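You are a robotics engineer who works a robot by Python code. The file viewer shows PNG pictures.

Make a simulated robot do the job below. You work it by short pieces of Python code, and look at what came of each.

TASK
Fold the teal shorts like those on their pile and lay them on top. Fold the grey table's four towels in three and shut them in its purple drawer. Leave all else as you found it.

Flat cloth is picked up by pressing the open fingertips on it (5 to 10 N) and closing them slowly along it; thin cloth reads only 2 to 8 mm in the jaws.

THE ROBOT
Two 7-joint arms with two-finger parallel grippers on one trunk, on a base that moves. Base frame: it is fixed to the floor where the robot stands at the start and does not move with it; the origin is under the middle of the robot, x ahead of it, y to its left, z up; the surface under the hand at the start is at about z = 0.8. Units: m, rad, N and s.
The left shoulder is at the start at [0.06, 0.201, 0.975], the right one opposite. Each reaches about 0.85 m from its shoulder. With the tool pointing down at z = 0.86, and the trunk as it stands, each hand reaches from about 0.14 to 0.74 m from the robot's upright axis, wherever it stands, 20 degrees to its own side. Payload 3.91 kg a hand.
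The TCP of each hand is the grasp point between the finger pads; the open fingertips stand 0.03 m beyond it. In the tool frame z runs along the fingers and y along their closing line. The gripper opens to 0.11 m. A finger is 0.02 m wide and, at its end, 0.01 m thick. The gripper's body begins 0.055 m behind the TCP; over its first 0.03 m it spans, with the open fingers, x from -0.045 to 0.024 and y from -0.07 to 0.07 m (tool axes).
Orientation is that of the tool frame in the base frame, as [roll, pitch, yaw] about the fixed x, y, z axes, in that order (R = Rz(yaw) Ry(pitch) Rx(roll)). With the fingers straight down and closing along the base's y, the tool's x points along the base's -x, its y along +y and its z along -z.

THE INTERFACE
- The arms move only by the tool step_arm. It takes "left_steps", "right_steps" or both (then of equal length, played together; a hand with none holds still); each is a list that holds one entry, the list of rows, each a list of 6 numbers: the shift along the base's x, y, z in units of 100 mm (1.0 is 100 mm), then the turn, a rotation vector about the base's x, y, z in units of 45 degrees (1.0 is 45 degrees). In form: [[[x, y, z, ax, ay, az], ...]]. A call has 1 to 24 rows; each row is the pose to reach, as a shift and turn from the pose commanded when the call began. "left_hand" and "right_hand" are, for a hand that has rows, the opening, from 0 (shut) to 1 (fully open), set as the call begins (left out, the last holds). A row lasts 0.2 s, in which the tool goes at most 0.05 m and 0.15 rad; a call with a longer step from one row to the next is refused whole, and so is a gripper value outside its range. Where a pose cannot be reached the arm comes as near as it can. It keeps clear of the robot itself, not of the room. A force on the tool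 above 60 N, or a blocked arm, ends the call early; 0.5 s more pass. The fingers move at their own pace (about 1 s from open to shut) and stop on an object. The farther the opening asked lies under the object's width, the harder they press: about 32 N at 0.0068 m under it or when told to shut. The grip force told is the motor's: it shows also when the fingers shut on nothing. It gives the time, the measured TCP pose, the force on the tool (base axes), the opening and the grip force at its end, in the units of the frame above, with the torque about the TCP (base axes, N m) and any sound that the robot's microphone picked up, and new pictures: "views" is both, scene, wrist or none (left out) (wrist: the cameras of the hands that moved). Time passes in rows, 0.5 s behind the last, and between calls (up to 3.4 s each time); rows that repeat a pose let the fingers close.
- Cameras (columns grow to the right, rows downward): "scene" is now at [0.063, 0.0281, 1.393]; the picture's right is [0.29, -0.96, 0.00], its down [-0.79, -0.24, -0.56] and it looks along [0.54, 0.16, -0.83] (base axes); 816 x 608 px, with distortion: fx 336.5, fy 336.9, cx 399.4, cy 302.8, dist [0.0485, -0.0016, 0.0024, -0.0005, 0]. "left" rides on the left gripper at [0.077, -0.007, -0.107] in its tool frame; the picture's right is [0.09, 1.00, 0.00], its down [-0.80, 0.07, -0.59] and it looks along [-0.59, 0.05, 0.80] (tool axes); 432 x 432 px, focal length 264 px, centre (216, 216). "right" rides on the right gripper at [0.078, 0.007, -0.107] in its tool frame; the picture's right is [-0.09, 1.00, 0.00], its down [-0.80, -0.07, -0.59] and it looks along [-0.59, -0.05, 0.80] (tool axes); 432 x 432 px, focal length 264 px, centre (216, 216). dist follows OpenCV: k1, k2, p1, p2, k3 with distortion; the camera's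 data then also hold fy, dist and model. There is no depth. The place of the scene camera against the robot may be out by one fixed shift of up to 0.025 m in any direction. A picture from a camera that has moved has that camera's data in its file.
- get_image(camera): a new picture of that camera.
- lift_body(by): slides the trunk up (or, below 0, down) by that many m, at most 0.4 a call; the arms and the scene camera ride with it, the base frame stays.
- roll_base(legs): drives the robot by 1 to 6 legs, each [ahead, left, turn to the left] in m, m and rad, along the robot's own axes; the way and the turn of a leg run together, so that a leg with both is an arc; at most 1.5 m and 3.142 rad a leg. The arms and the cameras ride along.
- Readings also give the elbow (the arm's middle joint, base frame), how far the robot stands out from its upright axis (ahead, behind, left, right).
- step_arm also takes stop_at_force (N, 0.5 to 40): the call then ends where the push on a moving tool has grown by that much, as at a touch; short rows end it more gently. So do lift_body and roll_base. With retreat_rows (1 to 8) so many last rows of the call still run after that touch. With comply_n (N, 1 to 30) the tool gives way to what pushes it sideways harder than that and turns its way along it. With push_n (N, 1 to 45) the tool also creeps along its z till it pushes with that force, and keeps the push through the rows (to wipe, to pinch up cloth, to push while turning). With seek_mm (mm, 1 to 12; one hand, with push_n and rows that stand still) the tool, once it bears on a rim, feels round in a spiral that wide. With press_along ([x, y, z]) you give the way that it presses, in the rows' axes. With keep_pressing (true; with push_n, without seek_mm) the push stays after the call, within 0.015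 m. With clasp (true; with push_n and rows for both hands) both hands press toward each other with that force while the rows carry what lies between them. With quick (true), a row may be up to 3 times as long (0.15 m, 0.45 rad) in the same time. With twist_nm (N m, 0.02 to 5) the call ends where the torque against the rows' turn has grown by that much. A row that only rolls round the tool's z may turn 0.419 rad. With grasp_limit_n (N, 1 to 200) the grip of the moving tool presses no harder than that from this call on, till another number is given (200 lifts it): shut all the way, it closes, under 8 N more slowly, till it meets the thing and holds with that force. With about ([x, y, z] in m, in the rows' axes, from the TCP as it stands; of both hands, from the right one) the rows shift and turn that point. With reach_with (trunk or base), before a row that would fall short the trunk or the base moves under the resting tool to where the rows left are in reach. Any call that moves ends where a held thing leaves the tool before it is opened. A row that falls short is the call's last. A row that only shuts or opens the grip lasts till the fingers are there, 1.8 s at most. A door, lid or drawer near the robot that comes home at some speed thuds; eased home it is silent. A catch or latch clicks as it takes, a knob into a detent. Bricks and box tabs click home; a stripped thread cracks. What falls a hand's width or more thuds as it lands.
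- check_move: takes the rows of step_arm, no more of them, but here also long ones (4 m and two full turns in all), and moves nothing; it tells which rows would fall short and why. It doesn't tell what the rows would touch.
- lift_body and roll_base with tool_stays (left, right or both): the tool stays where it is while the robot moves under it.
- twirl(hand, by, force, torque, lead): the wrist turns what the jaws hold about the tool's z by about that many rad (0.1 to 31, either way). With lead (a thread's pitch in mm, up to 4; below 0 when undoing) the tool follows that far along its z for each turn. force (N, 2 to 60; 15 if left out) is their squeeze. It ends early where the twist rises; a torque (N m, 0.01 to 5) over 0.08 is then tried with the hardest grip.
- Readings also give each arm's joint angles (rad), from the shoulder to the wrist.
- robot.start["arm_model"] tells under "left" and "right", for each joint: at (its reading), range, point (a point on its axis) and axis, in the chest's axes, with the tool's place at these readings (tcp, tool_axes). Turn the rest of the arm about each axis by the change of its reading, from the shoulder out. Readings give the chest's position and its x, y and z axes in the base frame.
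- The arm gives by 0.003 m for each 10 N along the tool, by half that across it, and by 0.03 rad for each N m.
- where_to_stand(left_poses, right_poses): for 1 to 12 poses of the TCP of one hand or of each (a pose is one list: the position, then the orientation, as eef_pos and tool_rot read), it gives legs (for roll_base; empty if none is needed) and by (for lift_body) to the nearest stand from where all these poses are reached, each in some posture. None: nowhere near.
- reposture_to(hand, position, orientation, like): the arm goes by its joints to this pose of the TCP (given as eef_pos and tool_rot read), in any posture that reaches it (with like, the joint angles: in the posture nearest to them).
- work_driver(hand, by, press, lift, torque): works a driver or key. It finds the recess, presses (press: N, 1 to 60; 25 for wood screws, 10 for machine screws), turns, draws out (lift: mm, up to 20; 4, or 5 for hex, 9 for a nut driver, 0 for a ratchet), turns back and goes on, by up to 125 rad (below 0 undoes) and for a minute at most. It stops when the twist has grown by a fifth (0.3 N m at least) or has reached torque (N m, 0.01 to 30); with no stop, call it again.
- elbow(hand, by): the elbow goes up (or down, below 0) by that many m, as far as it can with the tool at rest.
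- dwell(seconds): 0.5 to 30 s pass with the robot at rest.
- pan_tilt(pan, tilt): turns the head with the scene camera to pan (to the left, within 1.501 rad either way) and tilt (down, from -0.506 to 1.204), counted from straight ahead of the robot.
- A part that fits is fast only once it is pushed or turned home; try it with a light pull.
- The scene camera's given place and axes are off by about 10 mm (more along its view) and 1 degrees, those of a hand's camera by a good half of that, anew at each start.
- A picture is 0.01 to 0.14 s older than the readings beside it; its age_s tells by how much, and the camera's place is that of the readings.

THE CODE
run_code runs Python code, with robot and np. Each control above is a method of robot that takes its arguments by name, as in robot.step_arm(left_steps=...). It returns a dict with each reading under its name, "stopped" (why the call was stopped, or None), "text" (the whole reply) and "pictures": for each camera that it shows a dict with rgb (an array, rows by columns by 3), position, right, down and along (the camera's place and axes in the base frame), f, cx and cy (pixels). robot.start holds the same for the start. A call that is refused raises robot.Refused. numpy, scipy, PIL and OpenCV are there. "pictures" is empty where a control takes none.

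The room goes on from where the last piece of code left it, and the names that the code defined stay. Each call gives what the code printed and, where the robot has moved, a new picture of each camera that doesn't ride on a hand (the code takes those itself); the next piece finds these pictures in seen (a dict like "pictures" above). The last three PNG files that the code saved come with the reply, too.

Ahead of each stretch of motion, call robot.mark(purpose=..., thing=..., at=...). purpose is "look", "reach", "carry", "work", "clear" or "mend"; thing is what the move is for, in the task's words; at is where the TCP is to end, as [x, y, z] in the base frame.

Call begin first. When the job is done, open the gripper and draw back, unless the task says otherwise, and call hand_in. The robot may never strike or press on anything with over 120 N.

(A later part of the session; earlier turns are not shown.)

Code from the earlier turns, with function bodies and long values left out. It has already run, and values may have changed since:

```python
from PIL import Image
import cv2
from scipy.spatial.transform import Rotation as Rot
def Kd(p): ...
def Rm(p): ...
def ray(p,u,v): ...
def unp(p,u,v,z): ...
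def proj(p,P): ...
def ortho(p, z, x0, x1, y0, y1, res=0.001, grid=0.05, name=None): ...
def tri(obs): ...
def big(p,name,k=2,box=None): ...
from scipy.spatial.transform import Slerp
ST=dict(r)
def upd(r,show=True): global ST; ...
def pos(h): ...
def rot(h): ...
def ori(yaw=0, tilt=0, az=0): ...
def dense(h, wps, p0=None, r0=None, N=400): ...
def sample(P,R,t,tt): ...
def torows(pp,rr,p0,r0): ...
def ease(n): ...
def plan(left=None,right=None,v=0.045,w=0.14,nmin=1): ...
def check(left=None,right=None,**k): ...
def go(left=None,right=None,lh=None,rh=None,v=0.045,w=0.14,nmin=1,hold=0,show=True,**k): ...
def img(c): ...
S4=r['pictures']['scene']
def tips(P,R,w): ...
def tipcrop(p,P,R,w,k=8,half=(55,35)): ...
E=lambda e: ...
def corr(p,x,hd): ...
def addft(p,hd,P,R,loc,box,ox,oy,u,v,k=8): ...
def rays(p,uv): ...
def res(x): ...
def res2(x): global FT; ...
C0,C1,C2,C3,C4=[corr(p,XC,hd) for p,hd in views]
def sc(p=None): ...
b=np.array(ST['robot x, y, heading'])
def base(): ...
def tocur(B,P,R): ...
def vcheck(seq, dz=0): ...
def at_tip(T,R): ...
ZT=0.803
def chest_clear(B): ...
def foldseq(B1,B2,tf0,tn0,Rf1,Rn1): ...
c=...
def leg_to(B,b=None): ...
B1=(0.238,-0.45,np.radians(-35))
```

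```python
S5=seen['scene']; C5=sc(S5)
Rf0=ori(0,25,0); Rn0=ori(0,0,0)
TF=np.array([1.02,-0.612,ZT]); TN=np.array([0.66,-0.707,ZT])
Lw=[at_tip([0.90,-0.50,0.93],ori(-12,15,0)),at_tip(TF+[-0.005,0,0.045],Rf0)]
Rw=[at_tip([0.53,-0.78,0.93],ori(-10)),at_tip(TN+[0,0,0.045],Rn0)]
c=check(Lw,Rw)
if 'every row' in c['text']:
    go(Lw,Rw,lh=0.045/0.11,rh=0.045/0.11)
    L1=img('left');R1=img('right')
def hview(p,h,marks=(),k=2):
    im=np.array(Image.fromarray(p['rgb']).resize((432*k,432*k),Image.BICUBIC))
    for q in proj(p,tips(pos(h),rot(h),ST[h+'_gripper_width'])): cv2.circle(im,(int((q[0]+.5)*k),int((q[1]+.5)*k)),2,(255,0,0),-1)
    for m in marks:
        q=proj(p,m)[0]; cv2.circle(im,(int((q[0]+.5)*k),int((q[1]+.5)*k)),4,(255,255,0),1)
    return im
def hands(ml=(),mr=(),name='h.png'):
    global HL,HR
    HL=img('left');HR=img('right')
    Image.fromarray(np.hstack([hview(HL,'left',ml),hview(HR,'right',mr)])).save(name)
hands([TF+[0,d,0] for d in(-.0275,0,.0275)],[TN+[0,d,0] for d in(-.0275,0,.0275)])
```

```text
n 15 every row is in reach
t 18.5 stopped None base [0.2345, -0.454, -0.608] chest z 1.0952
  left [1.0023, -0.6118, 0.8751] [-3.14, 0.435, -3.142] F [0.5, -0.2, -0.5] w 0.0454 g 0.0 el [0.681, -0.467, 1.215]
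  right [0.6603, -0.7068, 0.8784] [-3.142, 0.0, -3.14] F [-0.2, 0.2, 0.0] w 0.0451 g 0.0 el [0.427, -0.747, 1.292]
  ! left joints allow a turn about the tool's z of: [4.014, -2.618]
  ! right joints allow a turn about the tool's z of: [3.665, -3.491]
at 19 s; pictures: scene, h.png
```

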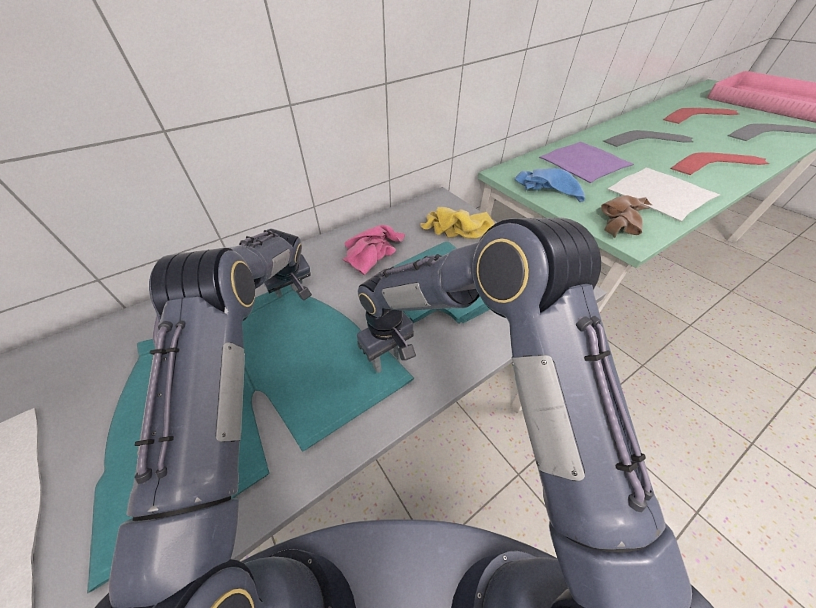

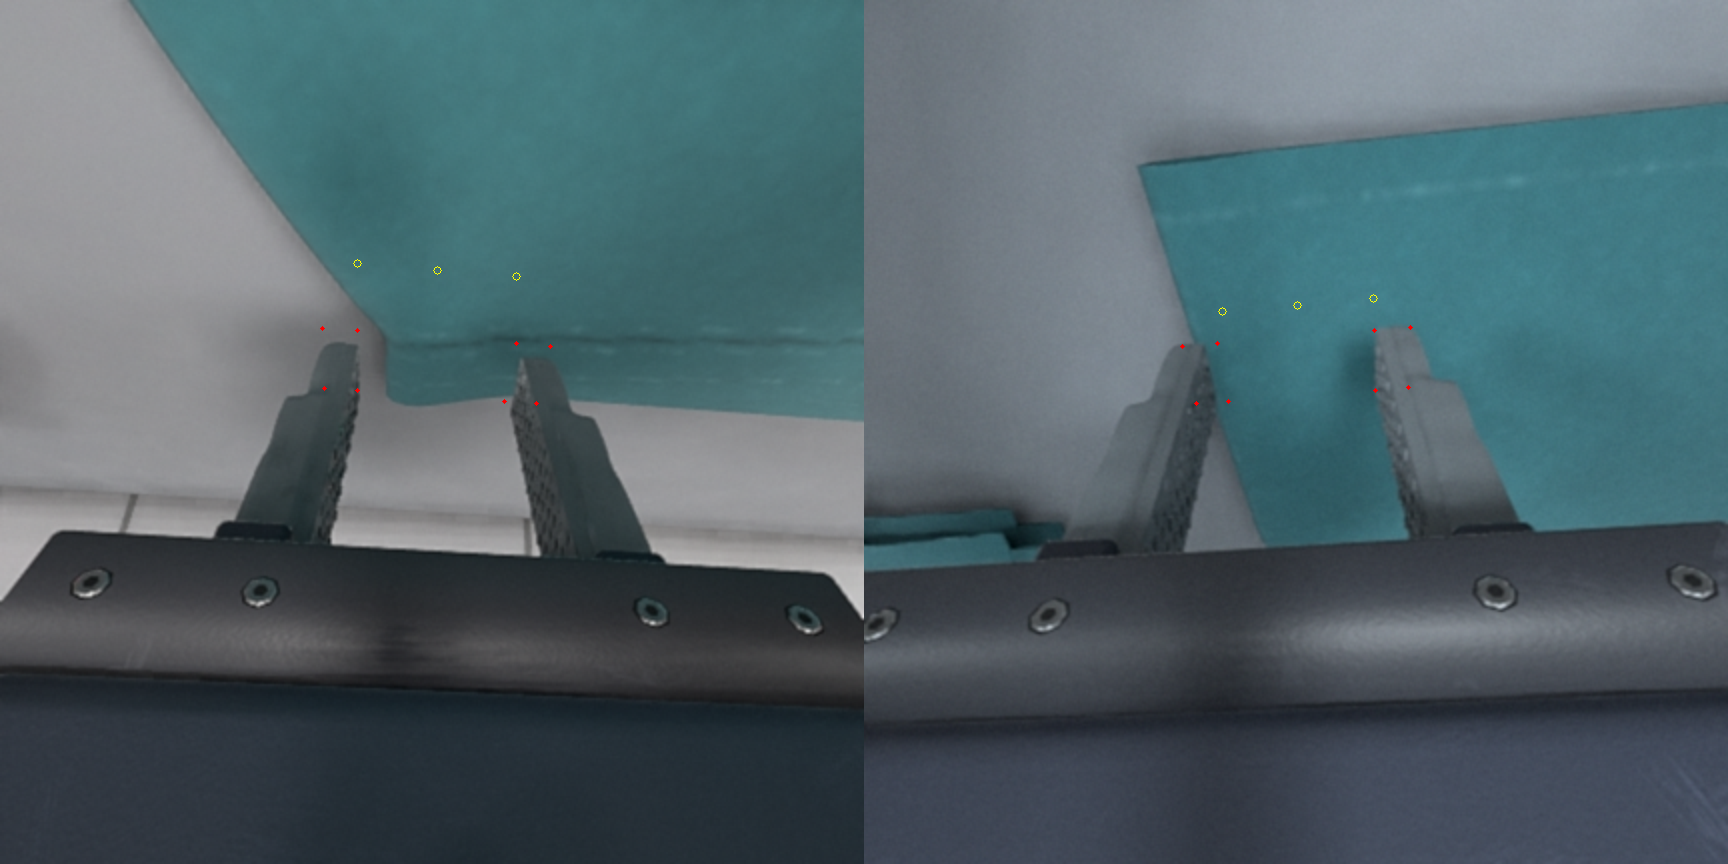

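```python
Z6=[0.]*6
go([at_tip([1.02,-0.612,0.819],Rf0)],[at_tip([0.66,-0.707,0.815],Rn0)])
r=upd(robot.step_arm(left_steps=[[Z6]*5],right_steps=[[Z6]*5],push_n=7,press_along=[0,0,-1]))
hands()
```

```text
t 19.3 stopped None base [0.2345, -0.454, -0.608] chest z 1.0952
  left [1.0074, -0.6114, 0.8468] [-3.14, 0.436, -3.142] F [0.2, 0.0, -0.8] w 0.0454 g 0.1 el [0.688, -0.471, 1.193]
  right [0.659, -0.7071, 0.8456] [-3.142, 0.0, -3.14] F [-0.2, 0.2, 0.0] w 0.0451 g 0.0 el [0.44, -0.746, 1.274]
  ! left joints allow a turn about the tool's z of: [4.014, -2.618]
  ! right joints allow a turn about the tool's z of: [3.665, -3.491]
t 20.7 stopped None base [0.2345, -0.454, -0.608] chest z 1.0954
  left [1.0075, -0.6113, 0.8335] [-3.14, 0.438, -3.142] F [0.9, 0.2, 4.6] w 0.0454 g 0.2 el [0.69, -0.473, 1.184]
  right [0.6591, -0.7065, 0.833] [-3.142, 0.0, -3.14] F [-0.2, 0.0, 1.6] w 0.0451 g 0.1 el [0.446, -0.745, 1.266]
  ! left joints allow a turn about the tool's z of: [4.014, -2.618]
  ! right joints allow a turn about the tool's z of: [3.665, -3.491]
at 21 s; pictures: scene, h.png
```

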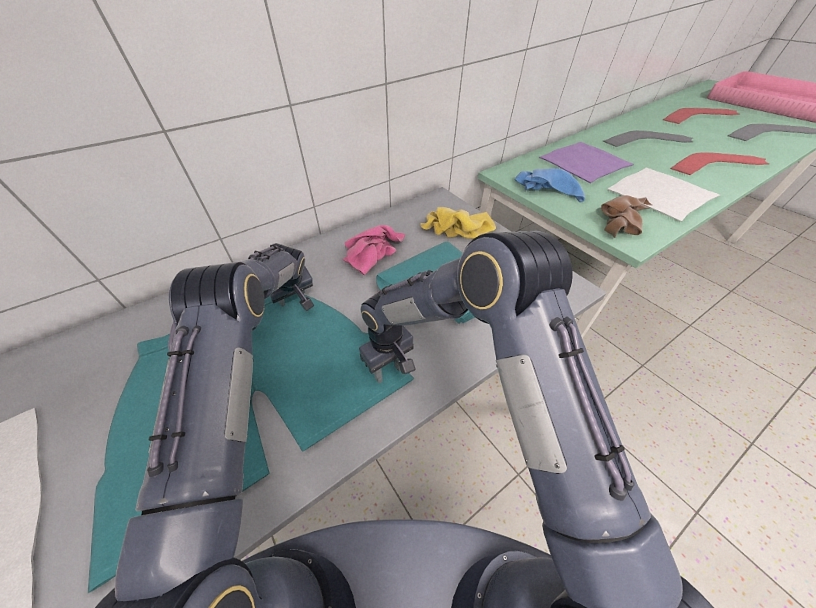

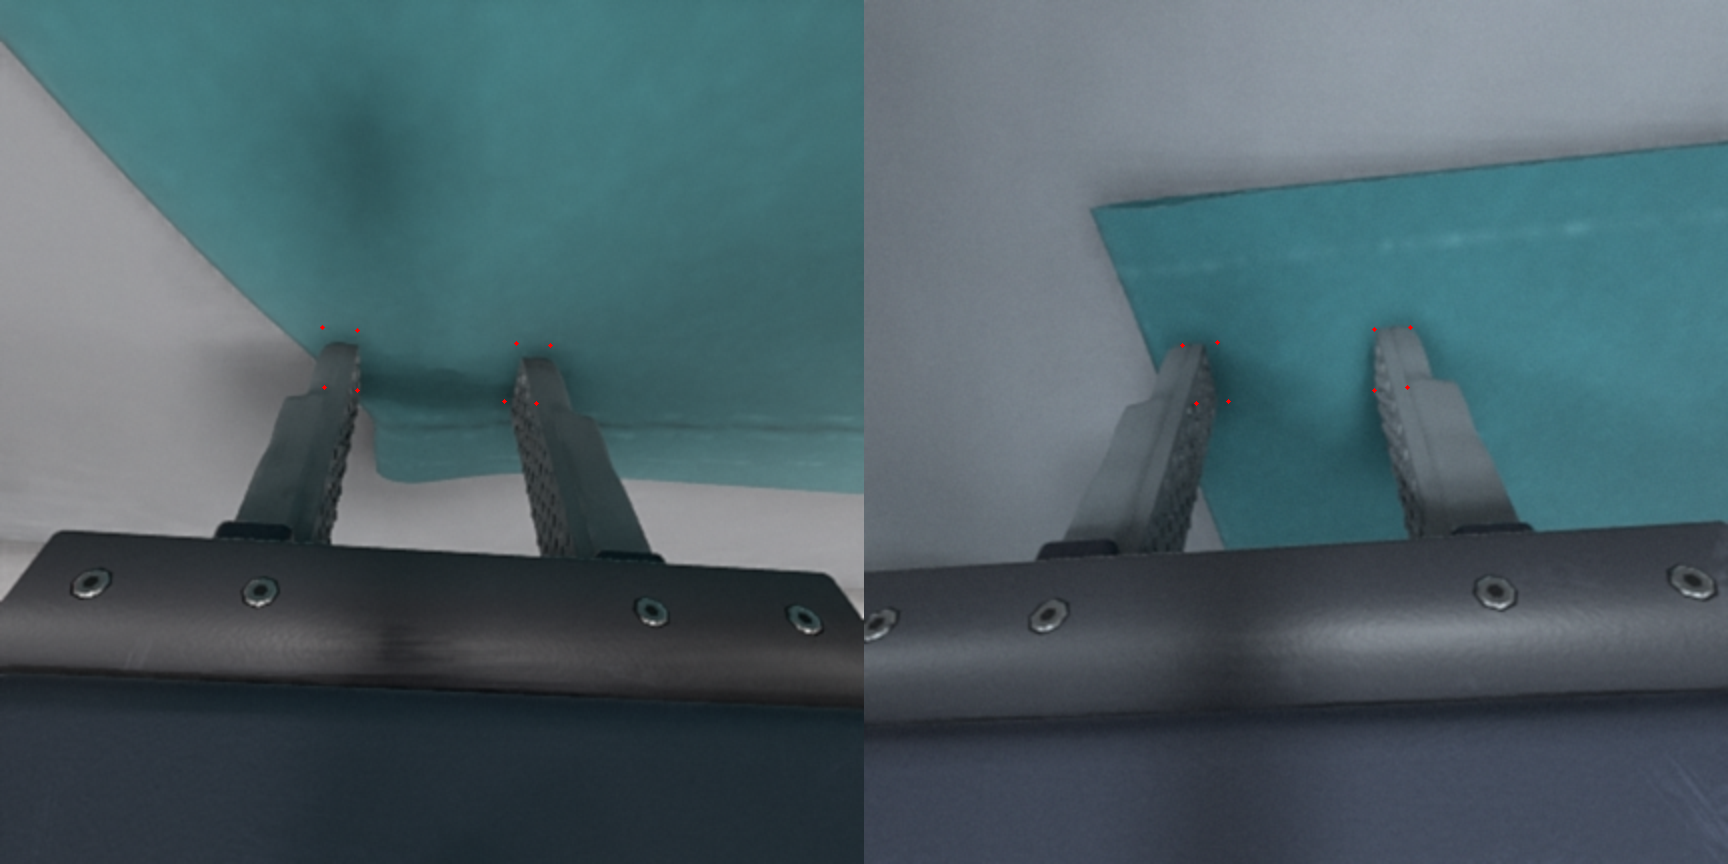

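```python
r=upd(robot.step_arm(left_steps=[[Z6]*3],right_steps=[[Z6]*3],push_n=7,press_along=[0,0,-1]))
if min(r['left_contact_force'][2],r['right_contact_force'][2])>4:
    r=upd(robot.step_arm(left_steps=[[Z6]*4],right_steps=[[Z6]*4],left_hand=0,right_hand=0,push_n=7,press_along=[0,0,-1]))
hands()
```

```text
t 21.6 stopped None base [0.2345, -0.454, -0.608] chest z 1.0953
  left [1.0075, -0.6114, 0.8334] [-3.142, 0.443, -3.142] F [0.1, 0.5, 6.8] w 0.0454 g 0.4 el [0.689, -0.474, 1.183]
  right [0.6591, -0.7067, 0.8324] [3.14, 0.002, -3.14] F [-0.5, 0.8, 6.7] w 0.0451 g 0.0 el [0.446, -0.746, 1.265]
  ! left joints allow a turn about the tool's z of: [4.014, -2.618]
  ! right joints allow a turn about the tool's z of: [3.665, -3.491]
t 27.5 stopped None base [0.2345, -0.454, -0.608] chest z 1.0952
  left [1.0071, -0.6118, 0.8334] [3.142, 0.447, -3.142] F [-1.5, 0.2, 7.1] w 0.007 g 21.1 el [0.689, -0.475, 1.183]
  right [0.6606, -0.7059, 0.8326] [3.135, 0.0, -3.14] F [0.9, 2.0, 5.1] w 0.0086 g 4.1 el [0.447, -0.747, 1.264]
  ! left joints allow a turn about the tool's z of: [4.014, -2.618]
  ! right joints allow a turn about the tool's z of: [3.665, -3.491]
at 28 s; pictures: scene, h.png
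```

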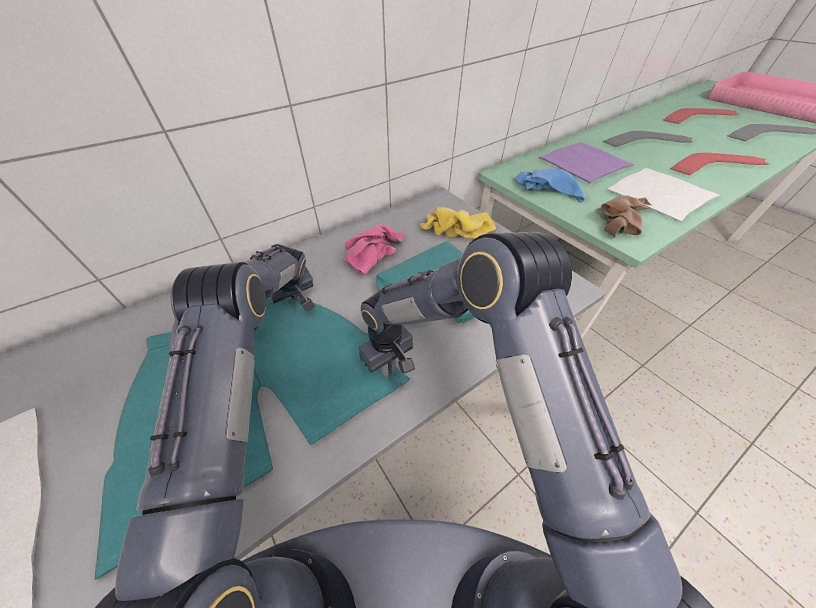

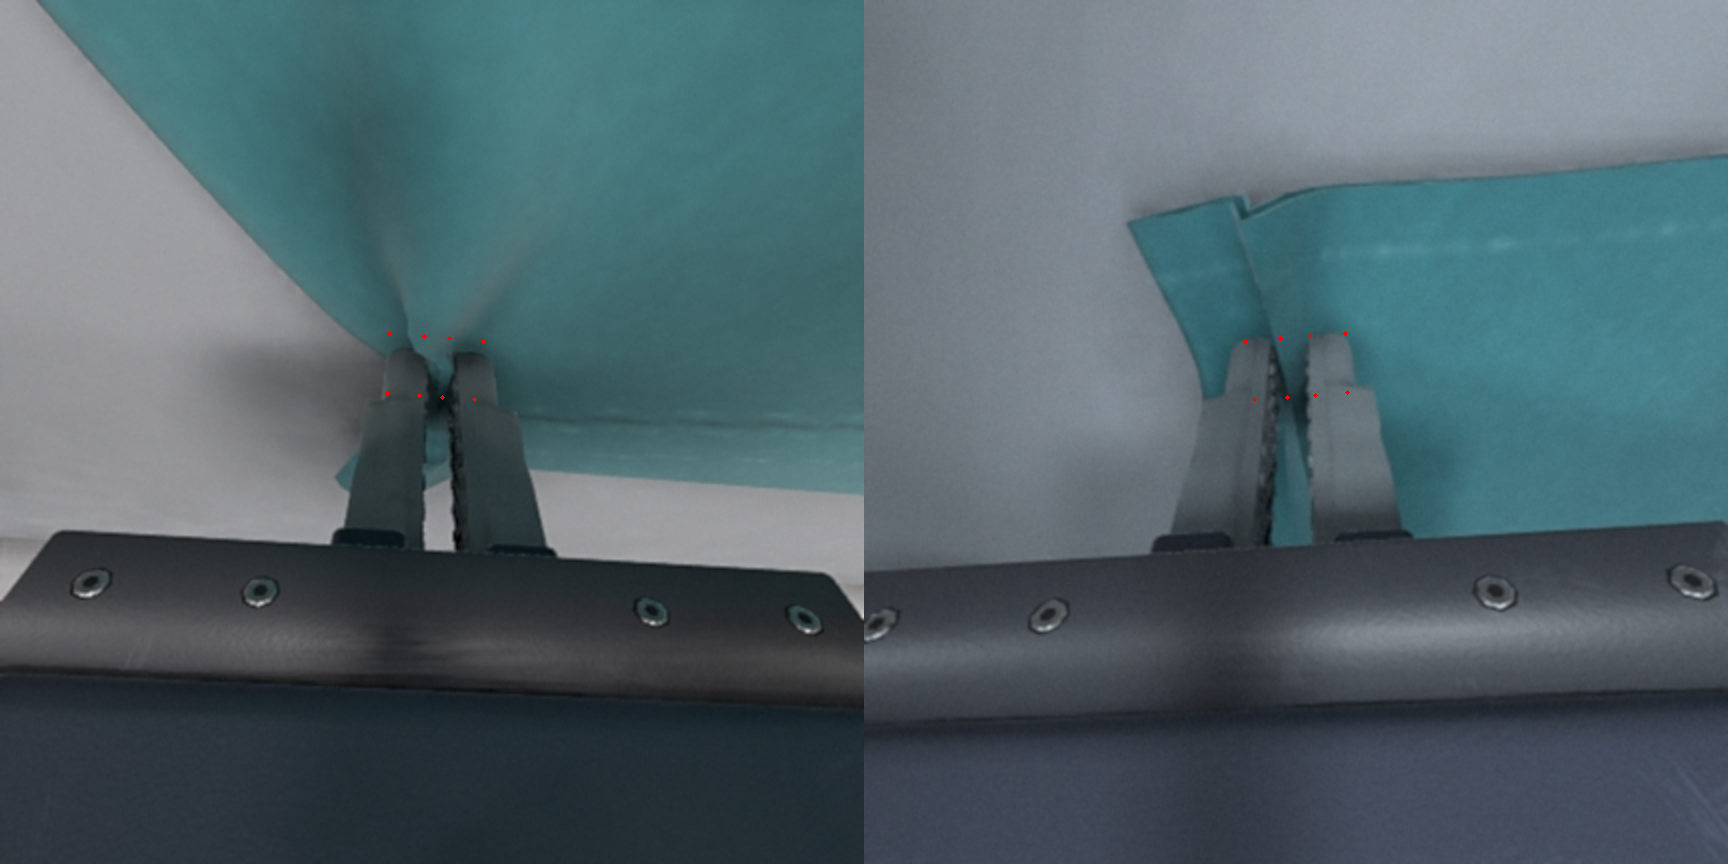

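```python
C6=sc(seen['scene'])
a=ortho(C5,0.804,0.5,1.2,-0.85,-0.05,res=0.001,grid=0.05)
b=ortho(C6,0.804,0.5,1.2,-0.85,-0.05,res=0.001,grid=0.05)
Image.fromarray(np.hstack([a,b])).save('o.png')
big(HR,'a.png',6,(110,70,290,270))
```

```text
at 28 s; pictures: o.png, a.png
```

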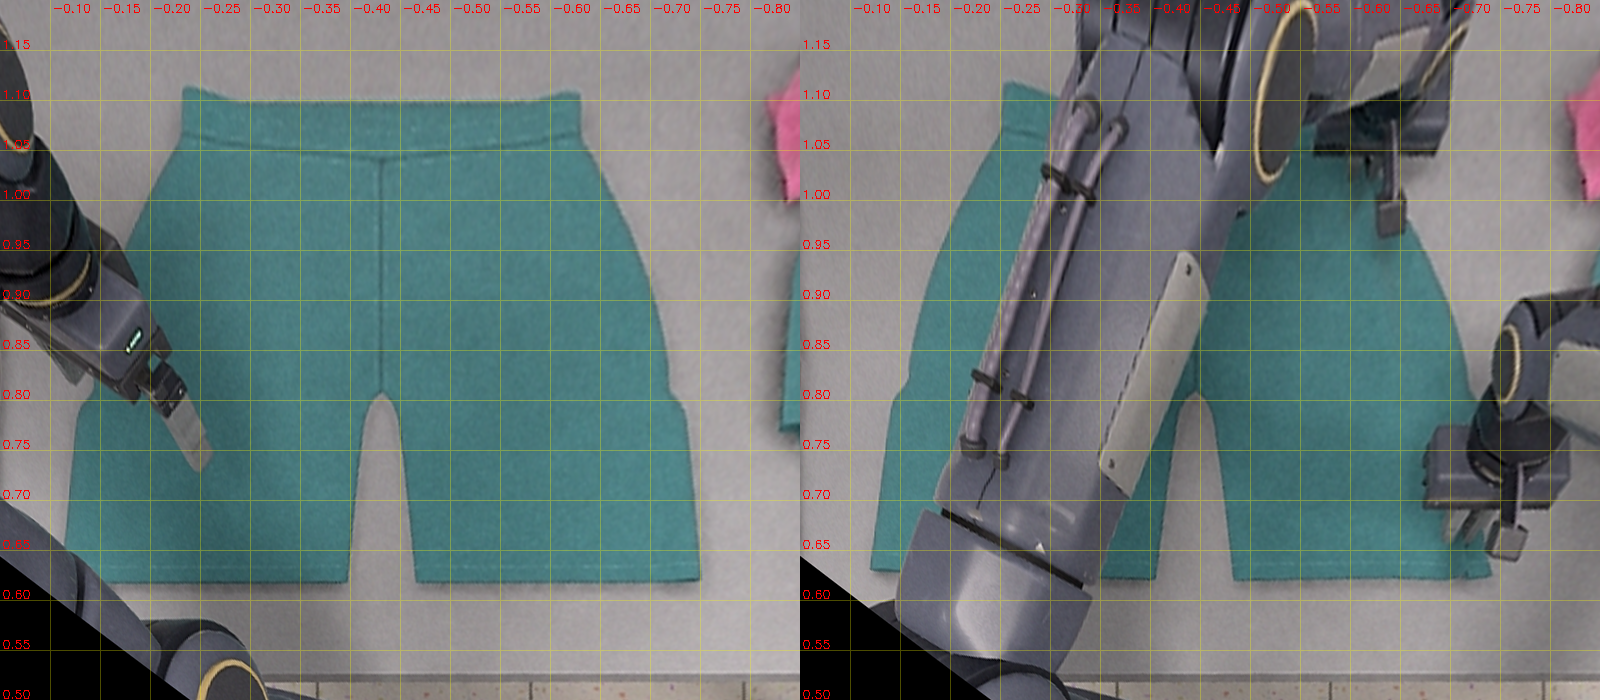

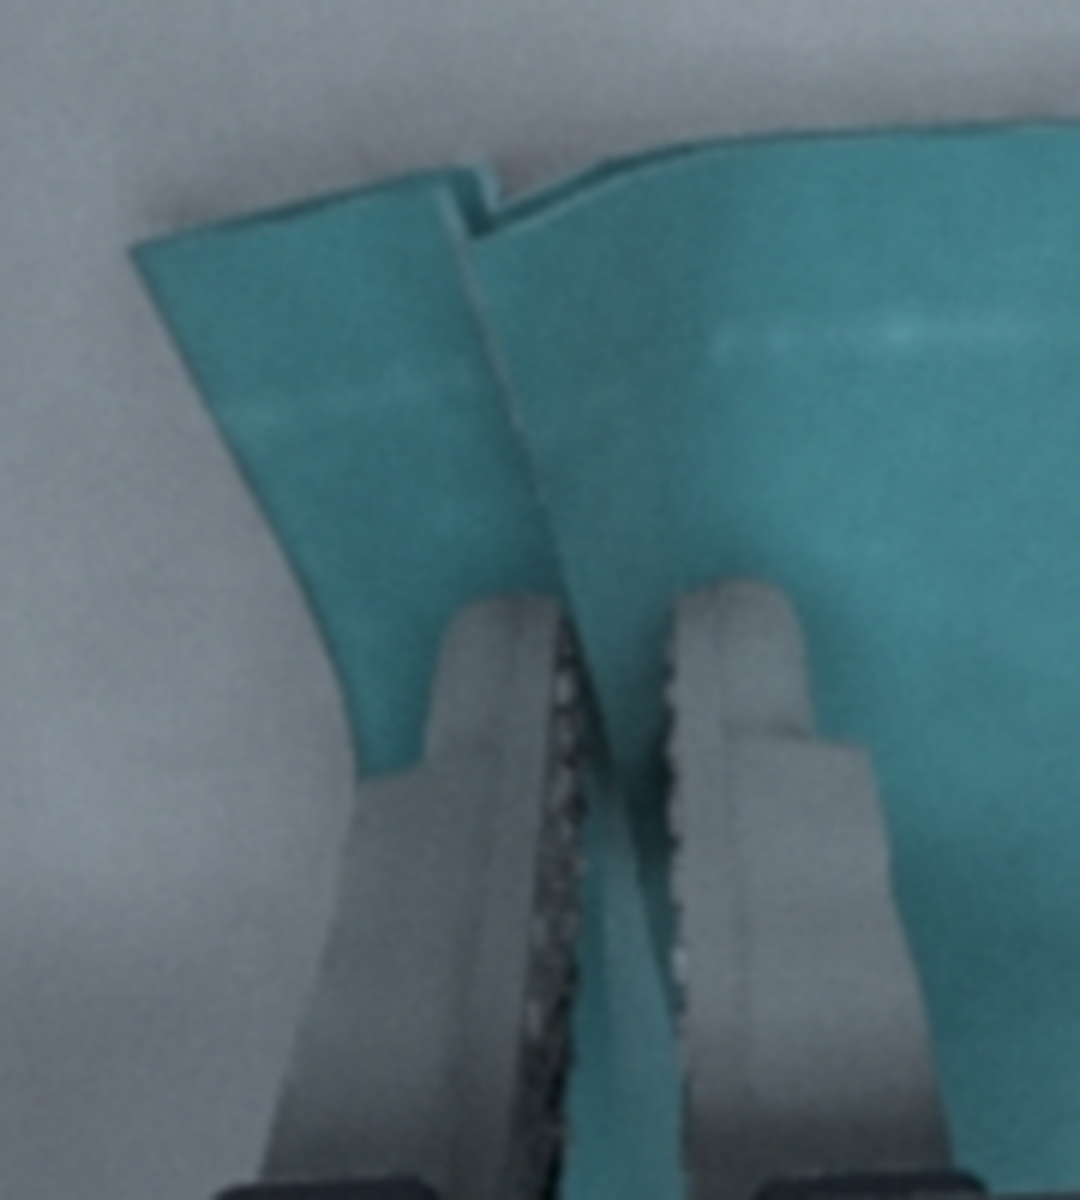

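```python
sl=lambda a,b,t:Slerp([0,1],Rot.concatenate([a,b]))(t)
Rf1=ori(0,42,-66); Rn1=ori(0,42,-72)
B1=base(); B2=B1+[0,0.265,0]
F1=at_tip([1.022,-0.578,0.89],sl(Rf0,Rf1,.35)); N1=at_tip([0.668,-0.58,0.98],sl(Rn0,Rn1,.35))
sh=lambda a,d:(a[0]+np.array(d),a[1])
F3=at_tip([1.028,-0.289,0.822],Rf1); N3=at_tip([0.673,-0.188,0.822],Rn1)
vcheck([(B1,F1,N1),(B2,at_tip([1.025,-0.295,0.86],sl(Rf0,Rf1,.7)),at_tip([0.67,-0.225,0.91],sl(Rn0,Rn1,.7))),(B2,F3,N3)])
robot.mark(purpose='work',thing='the teal shorts',at=list(map(float,N3[0])))
r=go([at_tip([1.02,-0.605,0.845],sl(Rf0,Rf1,.1)),F1],[at_tip([0.662,-0.68,0.885],sl(Rn0,Rn1,.1)),N1],v=0.03)
hands()
```

```text
every row is in reach
t 30.0 stopped None base [0.2345, -0.454, -0.608] chest z 1.0952
  left [1.0107, -0.571, 0.9123] [-2.897, 0.375, -3.093] F [-0.3, -0.1, -1.0] w 0.0067 g 20.1 el [0.695, -0.388, 1.248]
  right [0.6651, -0.5738, 1.0058] [-2.894, 0.082, -3.138] F [0.3, -0.1, -0.6] w 0.0051 g 27.8 el [0.389, -0.627, 1.35]
  ! left joints allow a turn about the tool's z of: [3.84, -2.269]
  ! right joints allow a turn about the tool's z of: [3.316, -3.84]
at 30 s; pictures: scene, h.png
```

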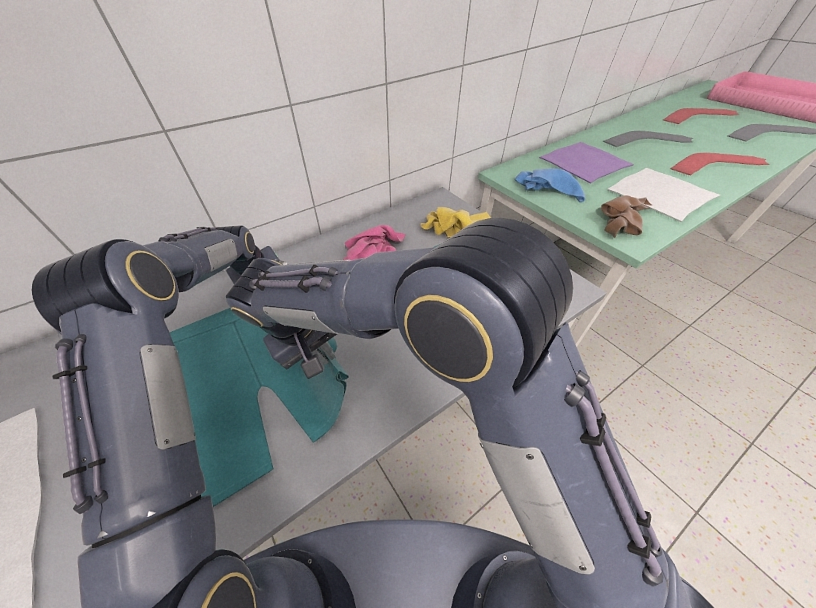

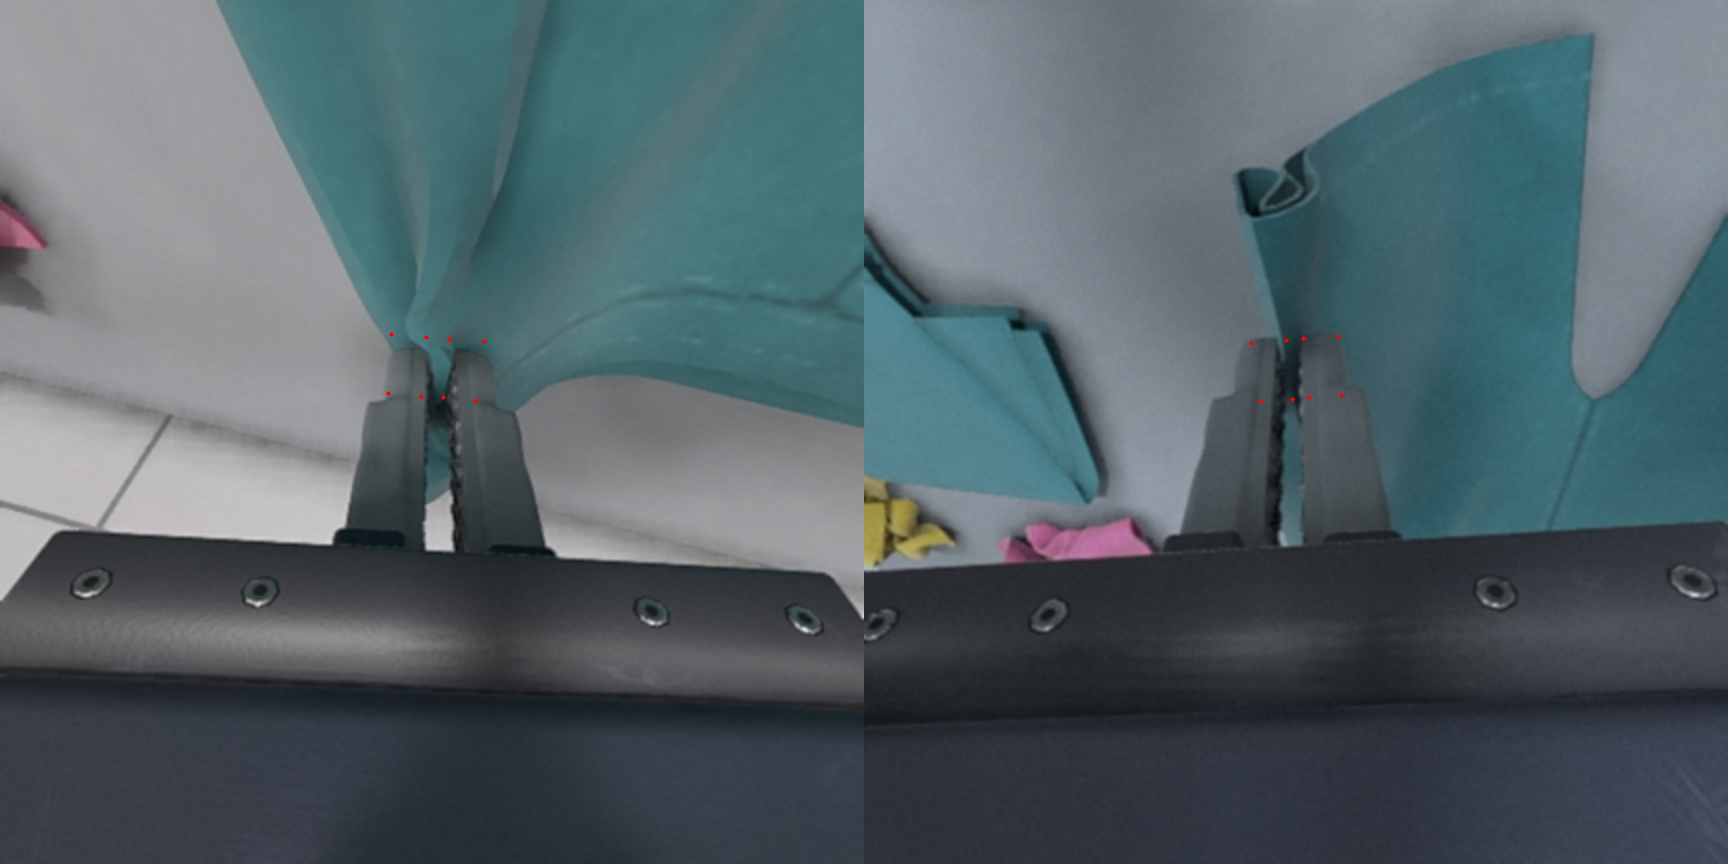

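```python
r=upd(robot.roll_base(legs=[leg_to(B2)]))
hands()
```

```text
t 32.7 stopped None base [0.2342, -0.1905, -0.609] chest z 1.0952
  left [1.0096, -0.3044, 0.9126] [-2.894, 0.38, -3.087] F [-0.4, -0.2, -1.0] w 0.0067 g 20.6 el [0.692, -0.122, 1.249]
  right [0.6634, -0.308, 1.006] [-2.89, 0.075, -3.133] F [0.5, 0.1, -0.8] w 0.0051 g 27.5 el [0.389, -0.362, 1.35]
at 33 s; pictures: scene, h.png
```

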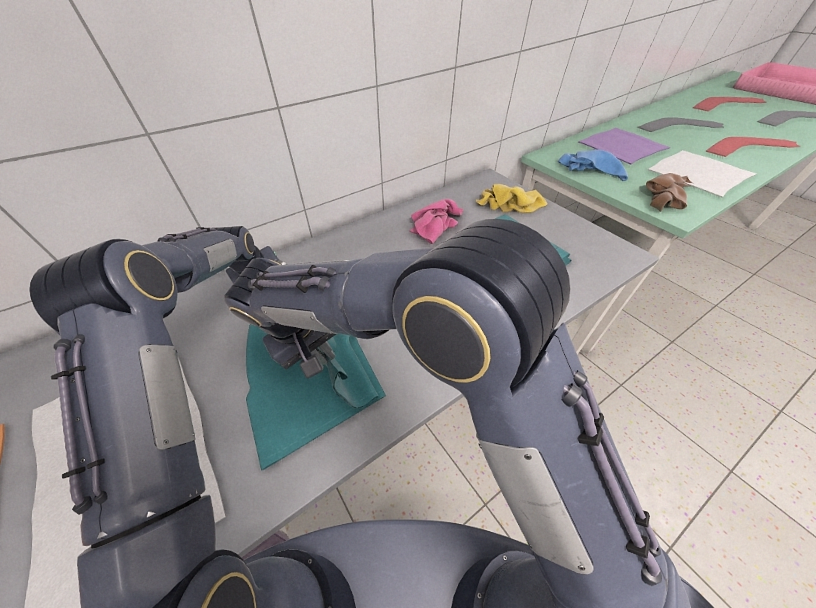

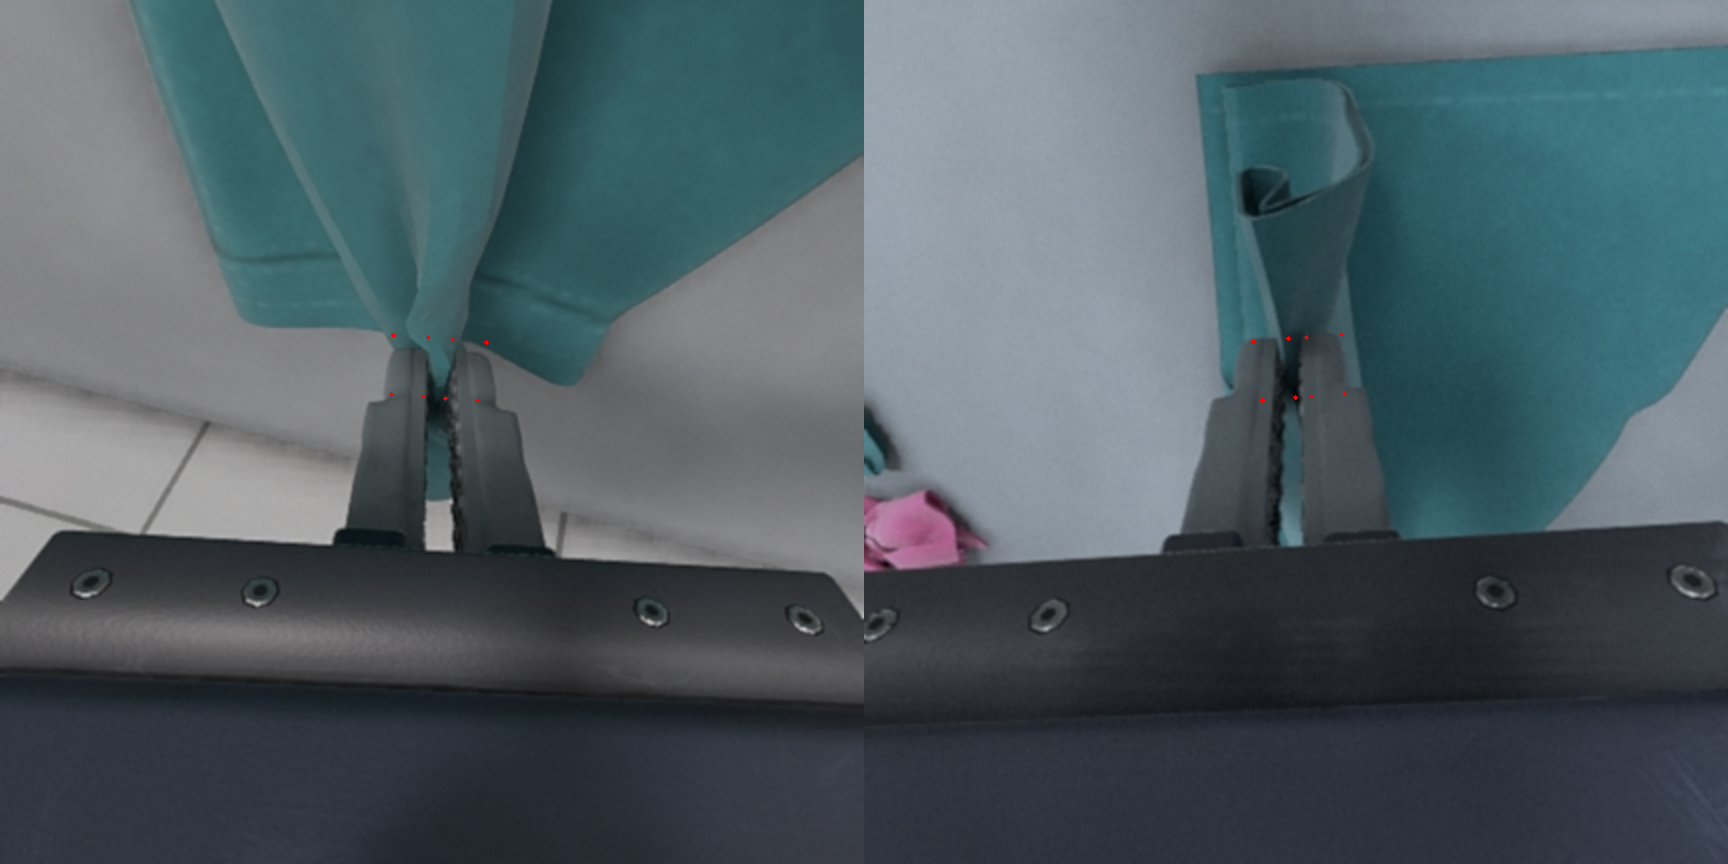

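```python
def hc(p,h):
    q=dict(p); d={'left':(2,6),'right':(-3,0)}[h]; q['cx']=p['cx']+d[0]-.5;q['cy']=p['cy']+d[1]-.5; return q
C7=sc(seen['scene'])
a=ortho(hc(HL,'left'),0.804,0.55,1.2,-0.55,-0.05)
b=ortho(hc(HR,'right'),0.804,0.55,1.2,-0.55,-0.05)
c=ortho(C7,0.804,0.55,1.2,-0.55,-0.05)
Image.fromarray(np.hstack([a,b,c])).save('o.png')
```

```text
at 33 s; pictures: o.png
```

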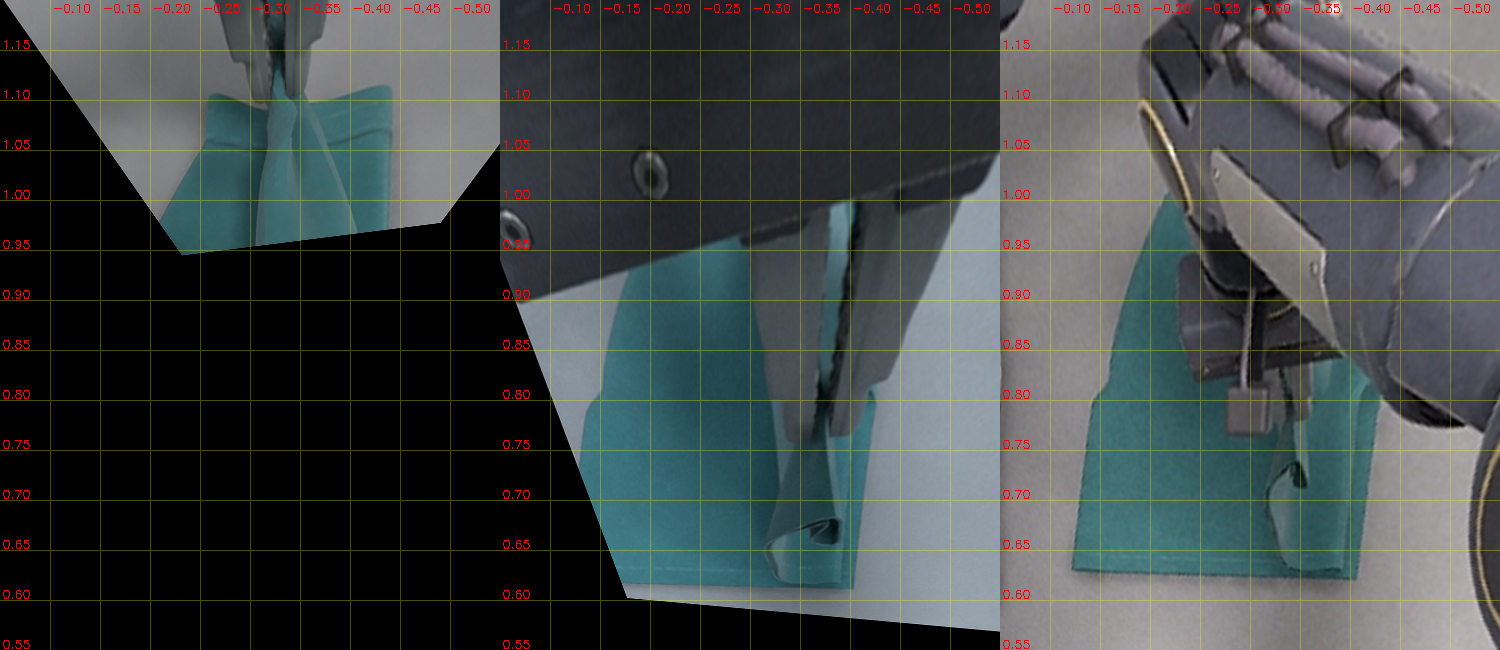

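```python
F3=at_tip([1.026,-0.289,0.822],Rf1); N3=at_tip([0.668,-0.184,0.822],Rn1)
Lw=[at_tip([1.024,-0.297,0.862],sl(Rf0,Rf1,.7)),F3]; Rw=[at_tip([0.668,-0.222,0.915],sl(Rn0,Rn1,.7)),N3]
c=check(Lw,Rw,v=0.03)
if 'every row' in c['text']:
    r=go(Lw,Rw,v=0.03)
hands()
```

```text
n 10 right hand would fall short: row 7, 8, 9, 10 (row 7: the arm would meet the other arm; short by 0.026 m and 0.052 rad; another posture of the arm reaches the last pose; with reach_with the robot looks for a place from which the rows are in reach)
at 33 s; pictures: scene, h.png
```

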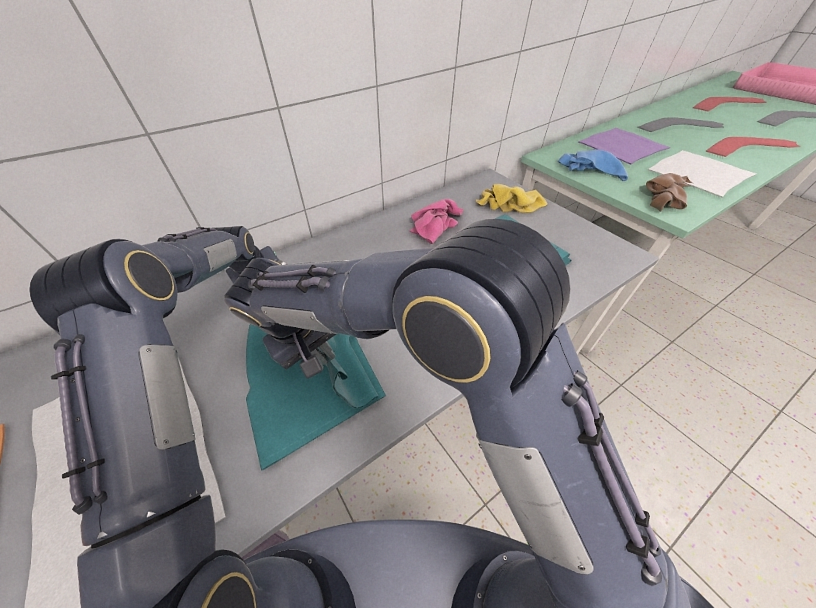

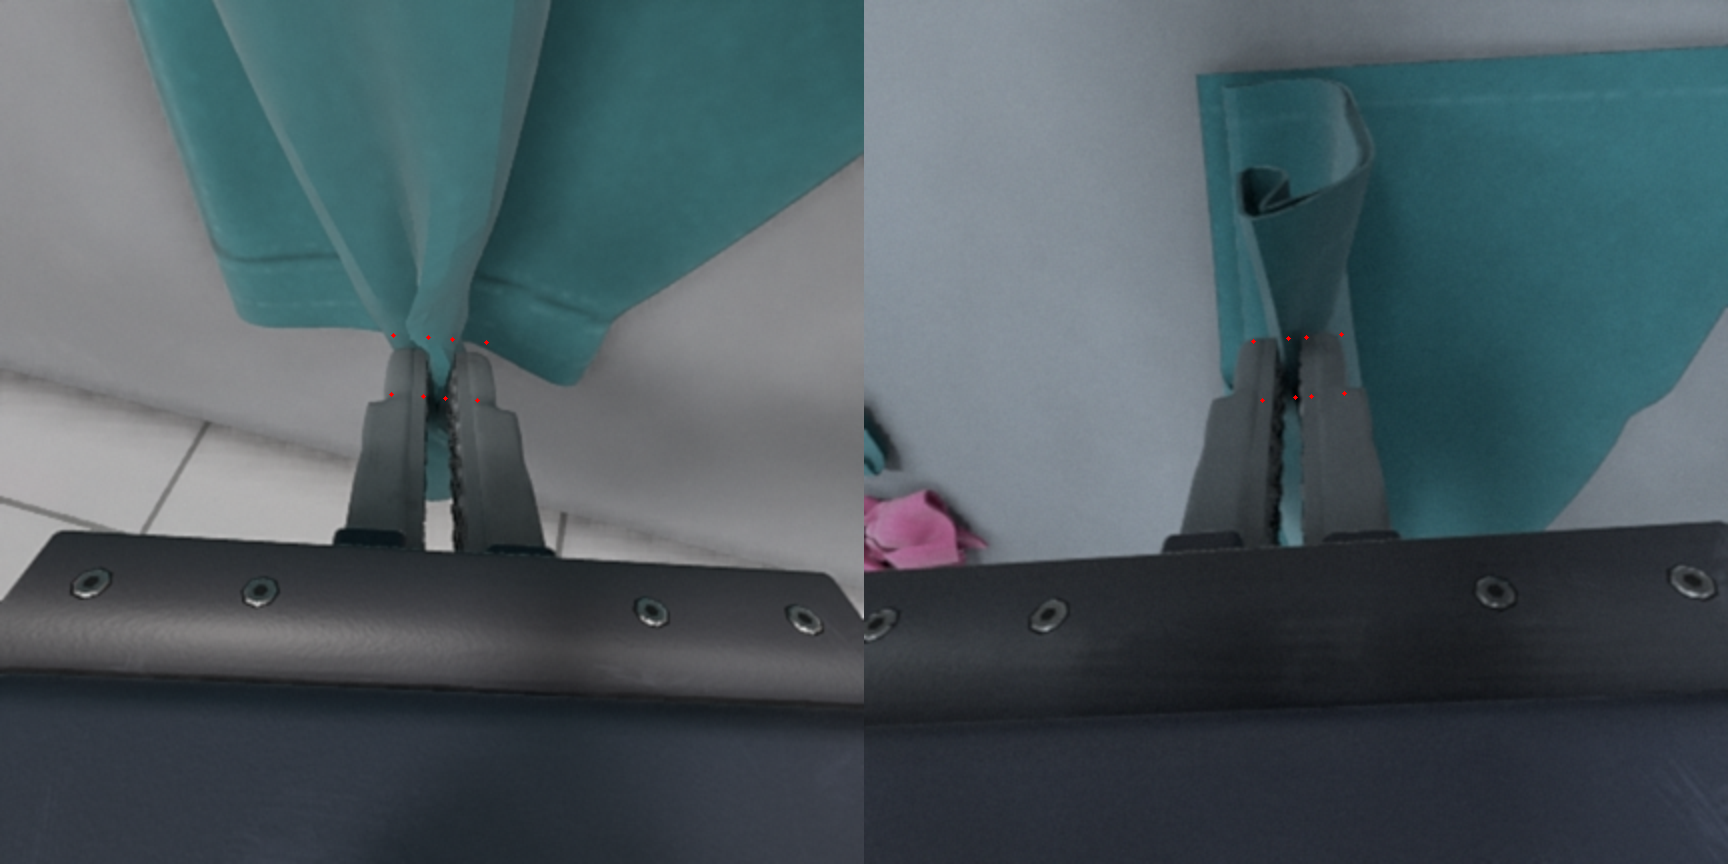

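```python
opts={}
for nm,Rn1_,Rf1_ in[('a',ori(0,42,-72),ori(0,44,-70)),('b',ori(0,45,-55),ori(0,44,-70)),('c',ori(0,35,-72),ori(0,44,-70)),('d',ori(0,35,-50),ori(0,44,-70)),('e',ori(0,25,-70),ori(0,44,-70)),('f',ori(0,48,-80),ori(0,44,-70)),('g',ori(-20,42,-72),ori(0,44,-70)),('h',ori(-20,42,-110),ori(0,44,-70))]:
    Lw=[at_tip([1.024,-0.297,0.862],sl(rot('left'),Rf1_,.7)),at_tip([1.026,-0.289,0.822],Rf1_)]
    Rw=[at_tip([0.668,-0.25,0.875],sl(rot('right'),Rn1_,.6)),at_tip([0.668,-0.184,0.822],Rn1_)]
    print(nm,end=' ');c=check(Lw,Rw,v=0.03); opts[nm]=(Lw,Rw)
print(ST['left_joint angles'],ST['right_joint angles'])
```

```text
a n 9 every row is in reach
b n 9 right hand would fall short: row 8, 9 (row 8: the arm would meet the robot's body; short by 0.01 m and 0.017 rad; no clear posture reaches the last pose from here; it does with the base -0.071 m ahead and 0.071 to the left; it does with the tool turned by [0.035, 0.209, -0.157] rad about the base axes; with reach_with the robot looks for a place from which the rows are in reach)
c n 9 every row is in reach
d n 9 every row is in reach
e n 9 every row is in reach
f n 9 every row is in reach
g n 9 every row is in reach
h n 9 right hand would fall short: row 9 (row 9: joint 4 at its end (1 is at the shoulder); short by 0.013 m and 0.035 rad; no clear posture reaches the last pose from here; it does with the base 0.071 m ahead and 0.071 to the left; it does with the tool turned by [0.489, -0.175, 0.0] rad about the base axes; with reach_with the robot looks for a place from which the rows are in reach)
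[0.201, 0.995, -0.066, 1.014, -0.309, 0.62, 0.515] [-0.942, 0.981, -0.073, 1.354, -0.468, 1.129, 0.52]
at 33 s; pictures: scene
```

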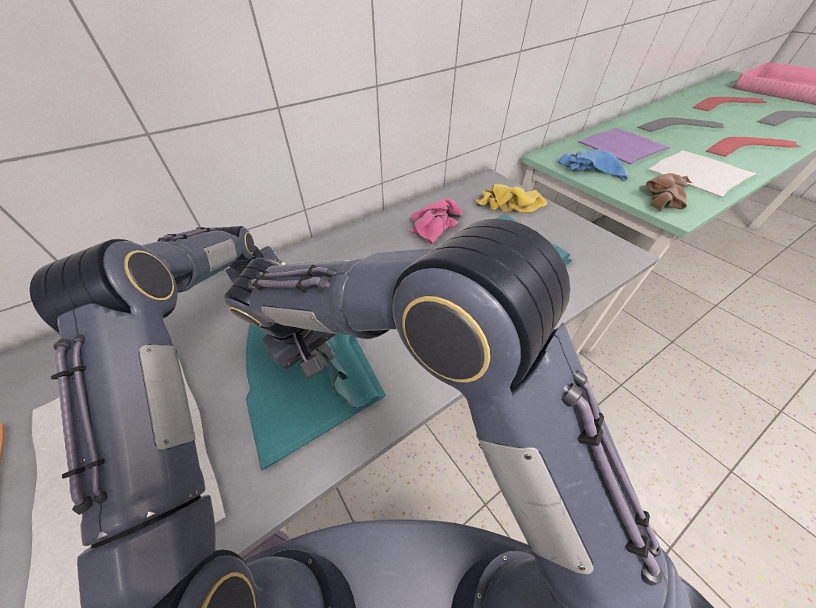

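```python
Rf1=ori(0,42,-70);Rn1=ori(0,36,-74)
Lw=[at_tip([1.024,-0.297,0.862],sl(rot('left'),Rf1,.7)),at_tip([1.026,-0.289,0.822],Rf1)]
Rw=[at_tip([0.668,-0.235,0.893],sl(rot('right'),Rn1,.4)),at_tip([0.668,-0.184,0.822],Rn1)]
c=check(Lw,Rw,v=0.03)
if 'every row' not in c['text']: Lw,Rw=opts['c']
r=go(Lw,Rw,v=0.03)
hands()
```

```text
n 9 every row is in reach
t 36.0 stopped None base [0.2342, -0.1906, -0.609] chest z 1.0952
  left [1.0189, -0.2706, 0.8451] [-2.442, 0.232, -3.061] F [-1.2, 0.7, -0.4] w 0.0067 g 20.9 el [0.728, -0.012, 1.148]
  right [0.663, -0.1673, 0.8463] [-2.532, 0.162, -3.091] F [1.3, -0.2, 0.0] w 0.0051 g 28.1 el [0.443, -0.223, 1.199]
  ! left joints allow a turn about the tool's z of: [3.142, 0.0]
  ! right joints allow a turn about the tool's z of: [0.0, -4.014]
at 36 s; pictures: scene, h.png
```

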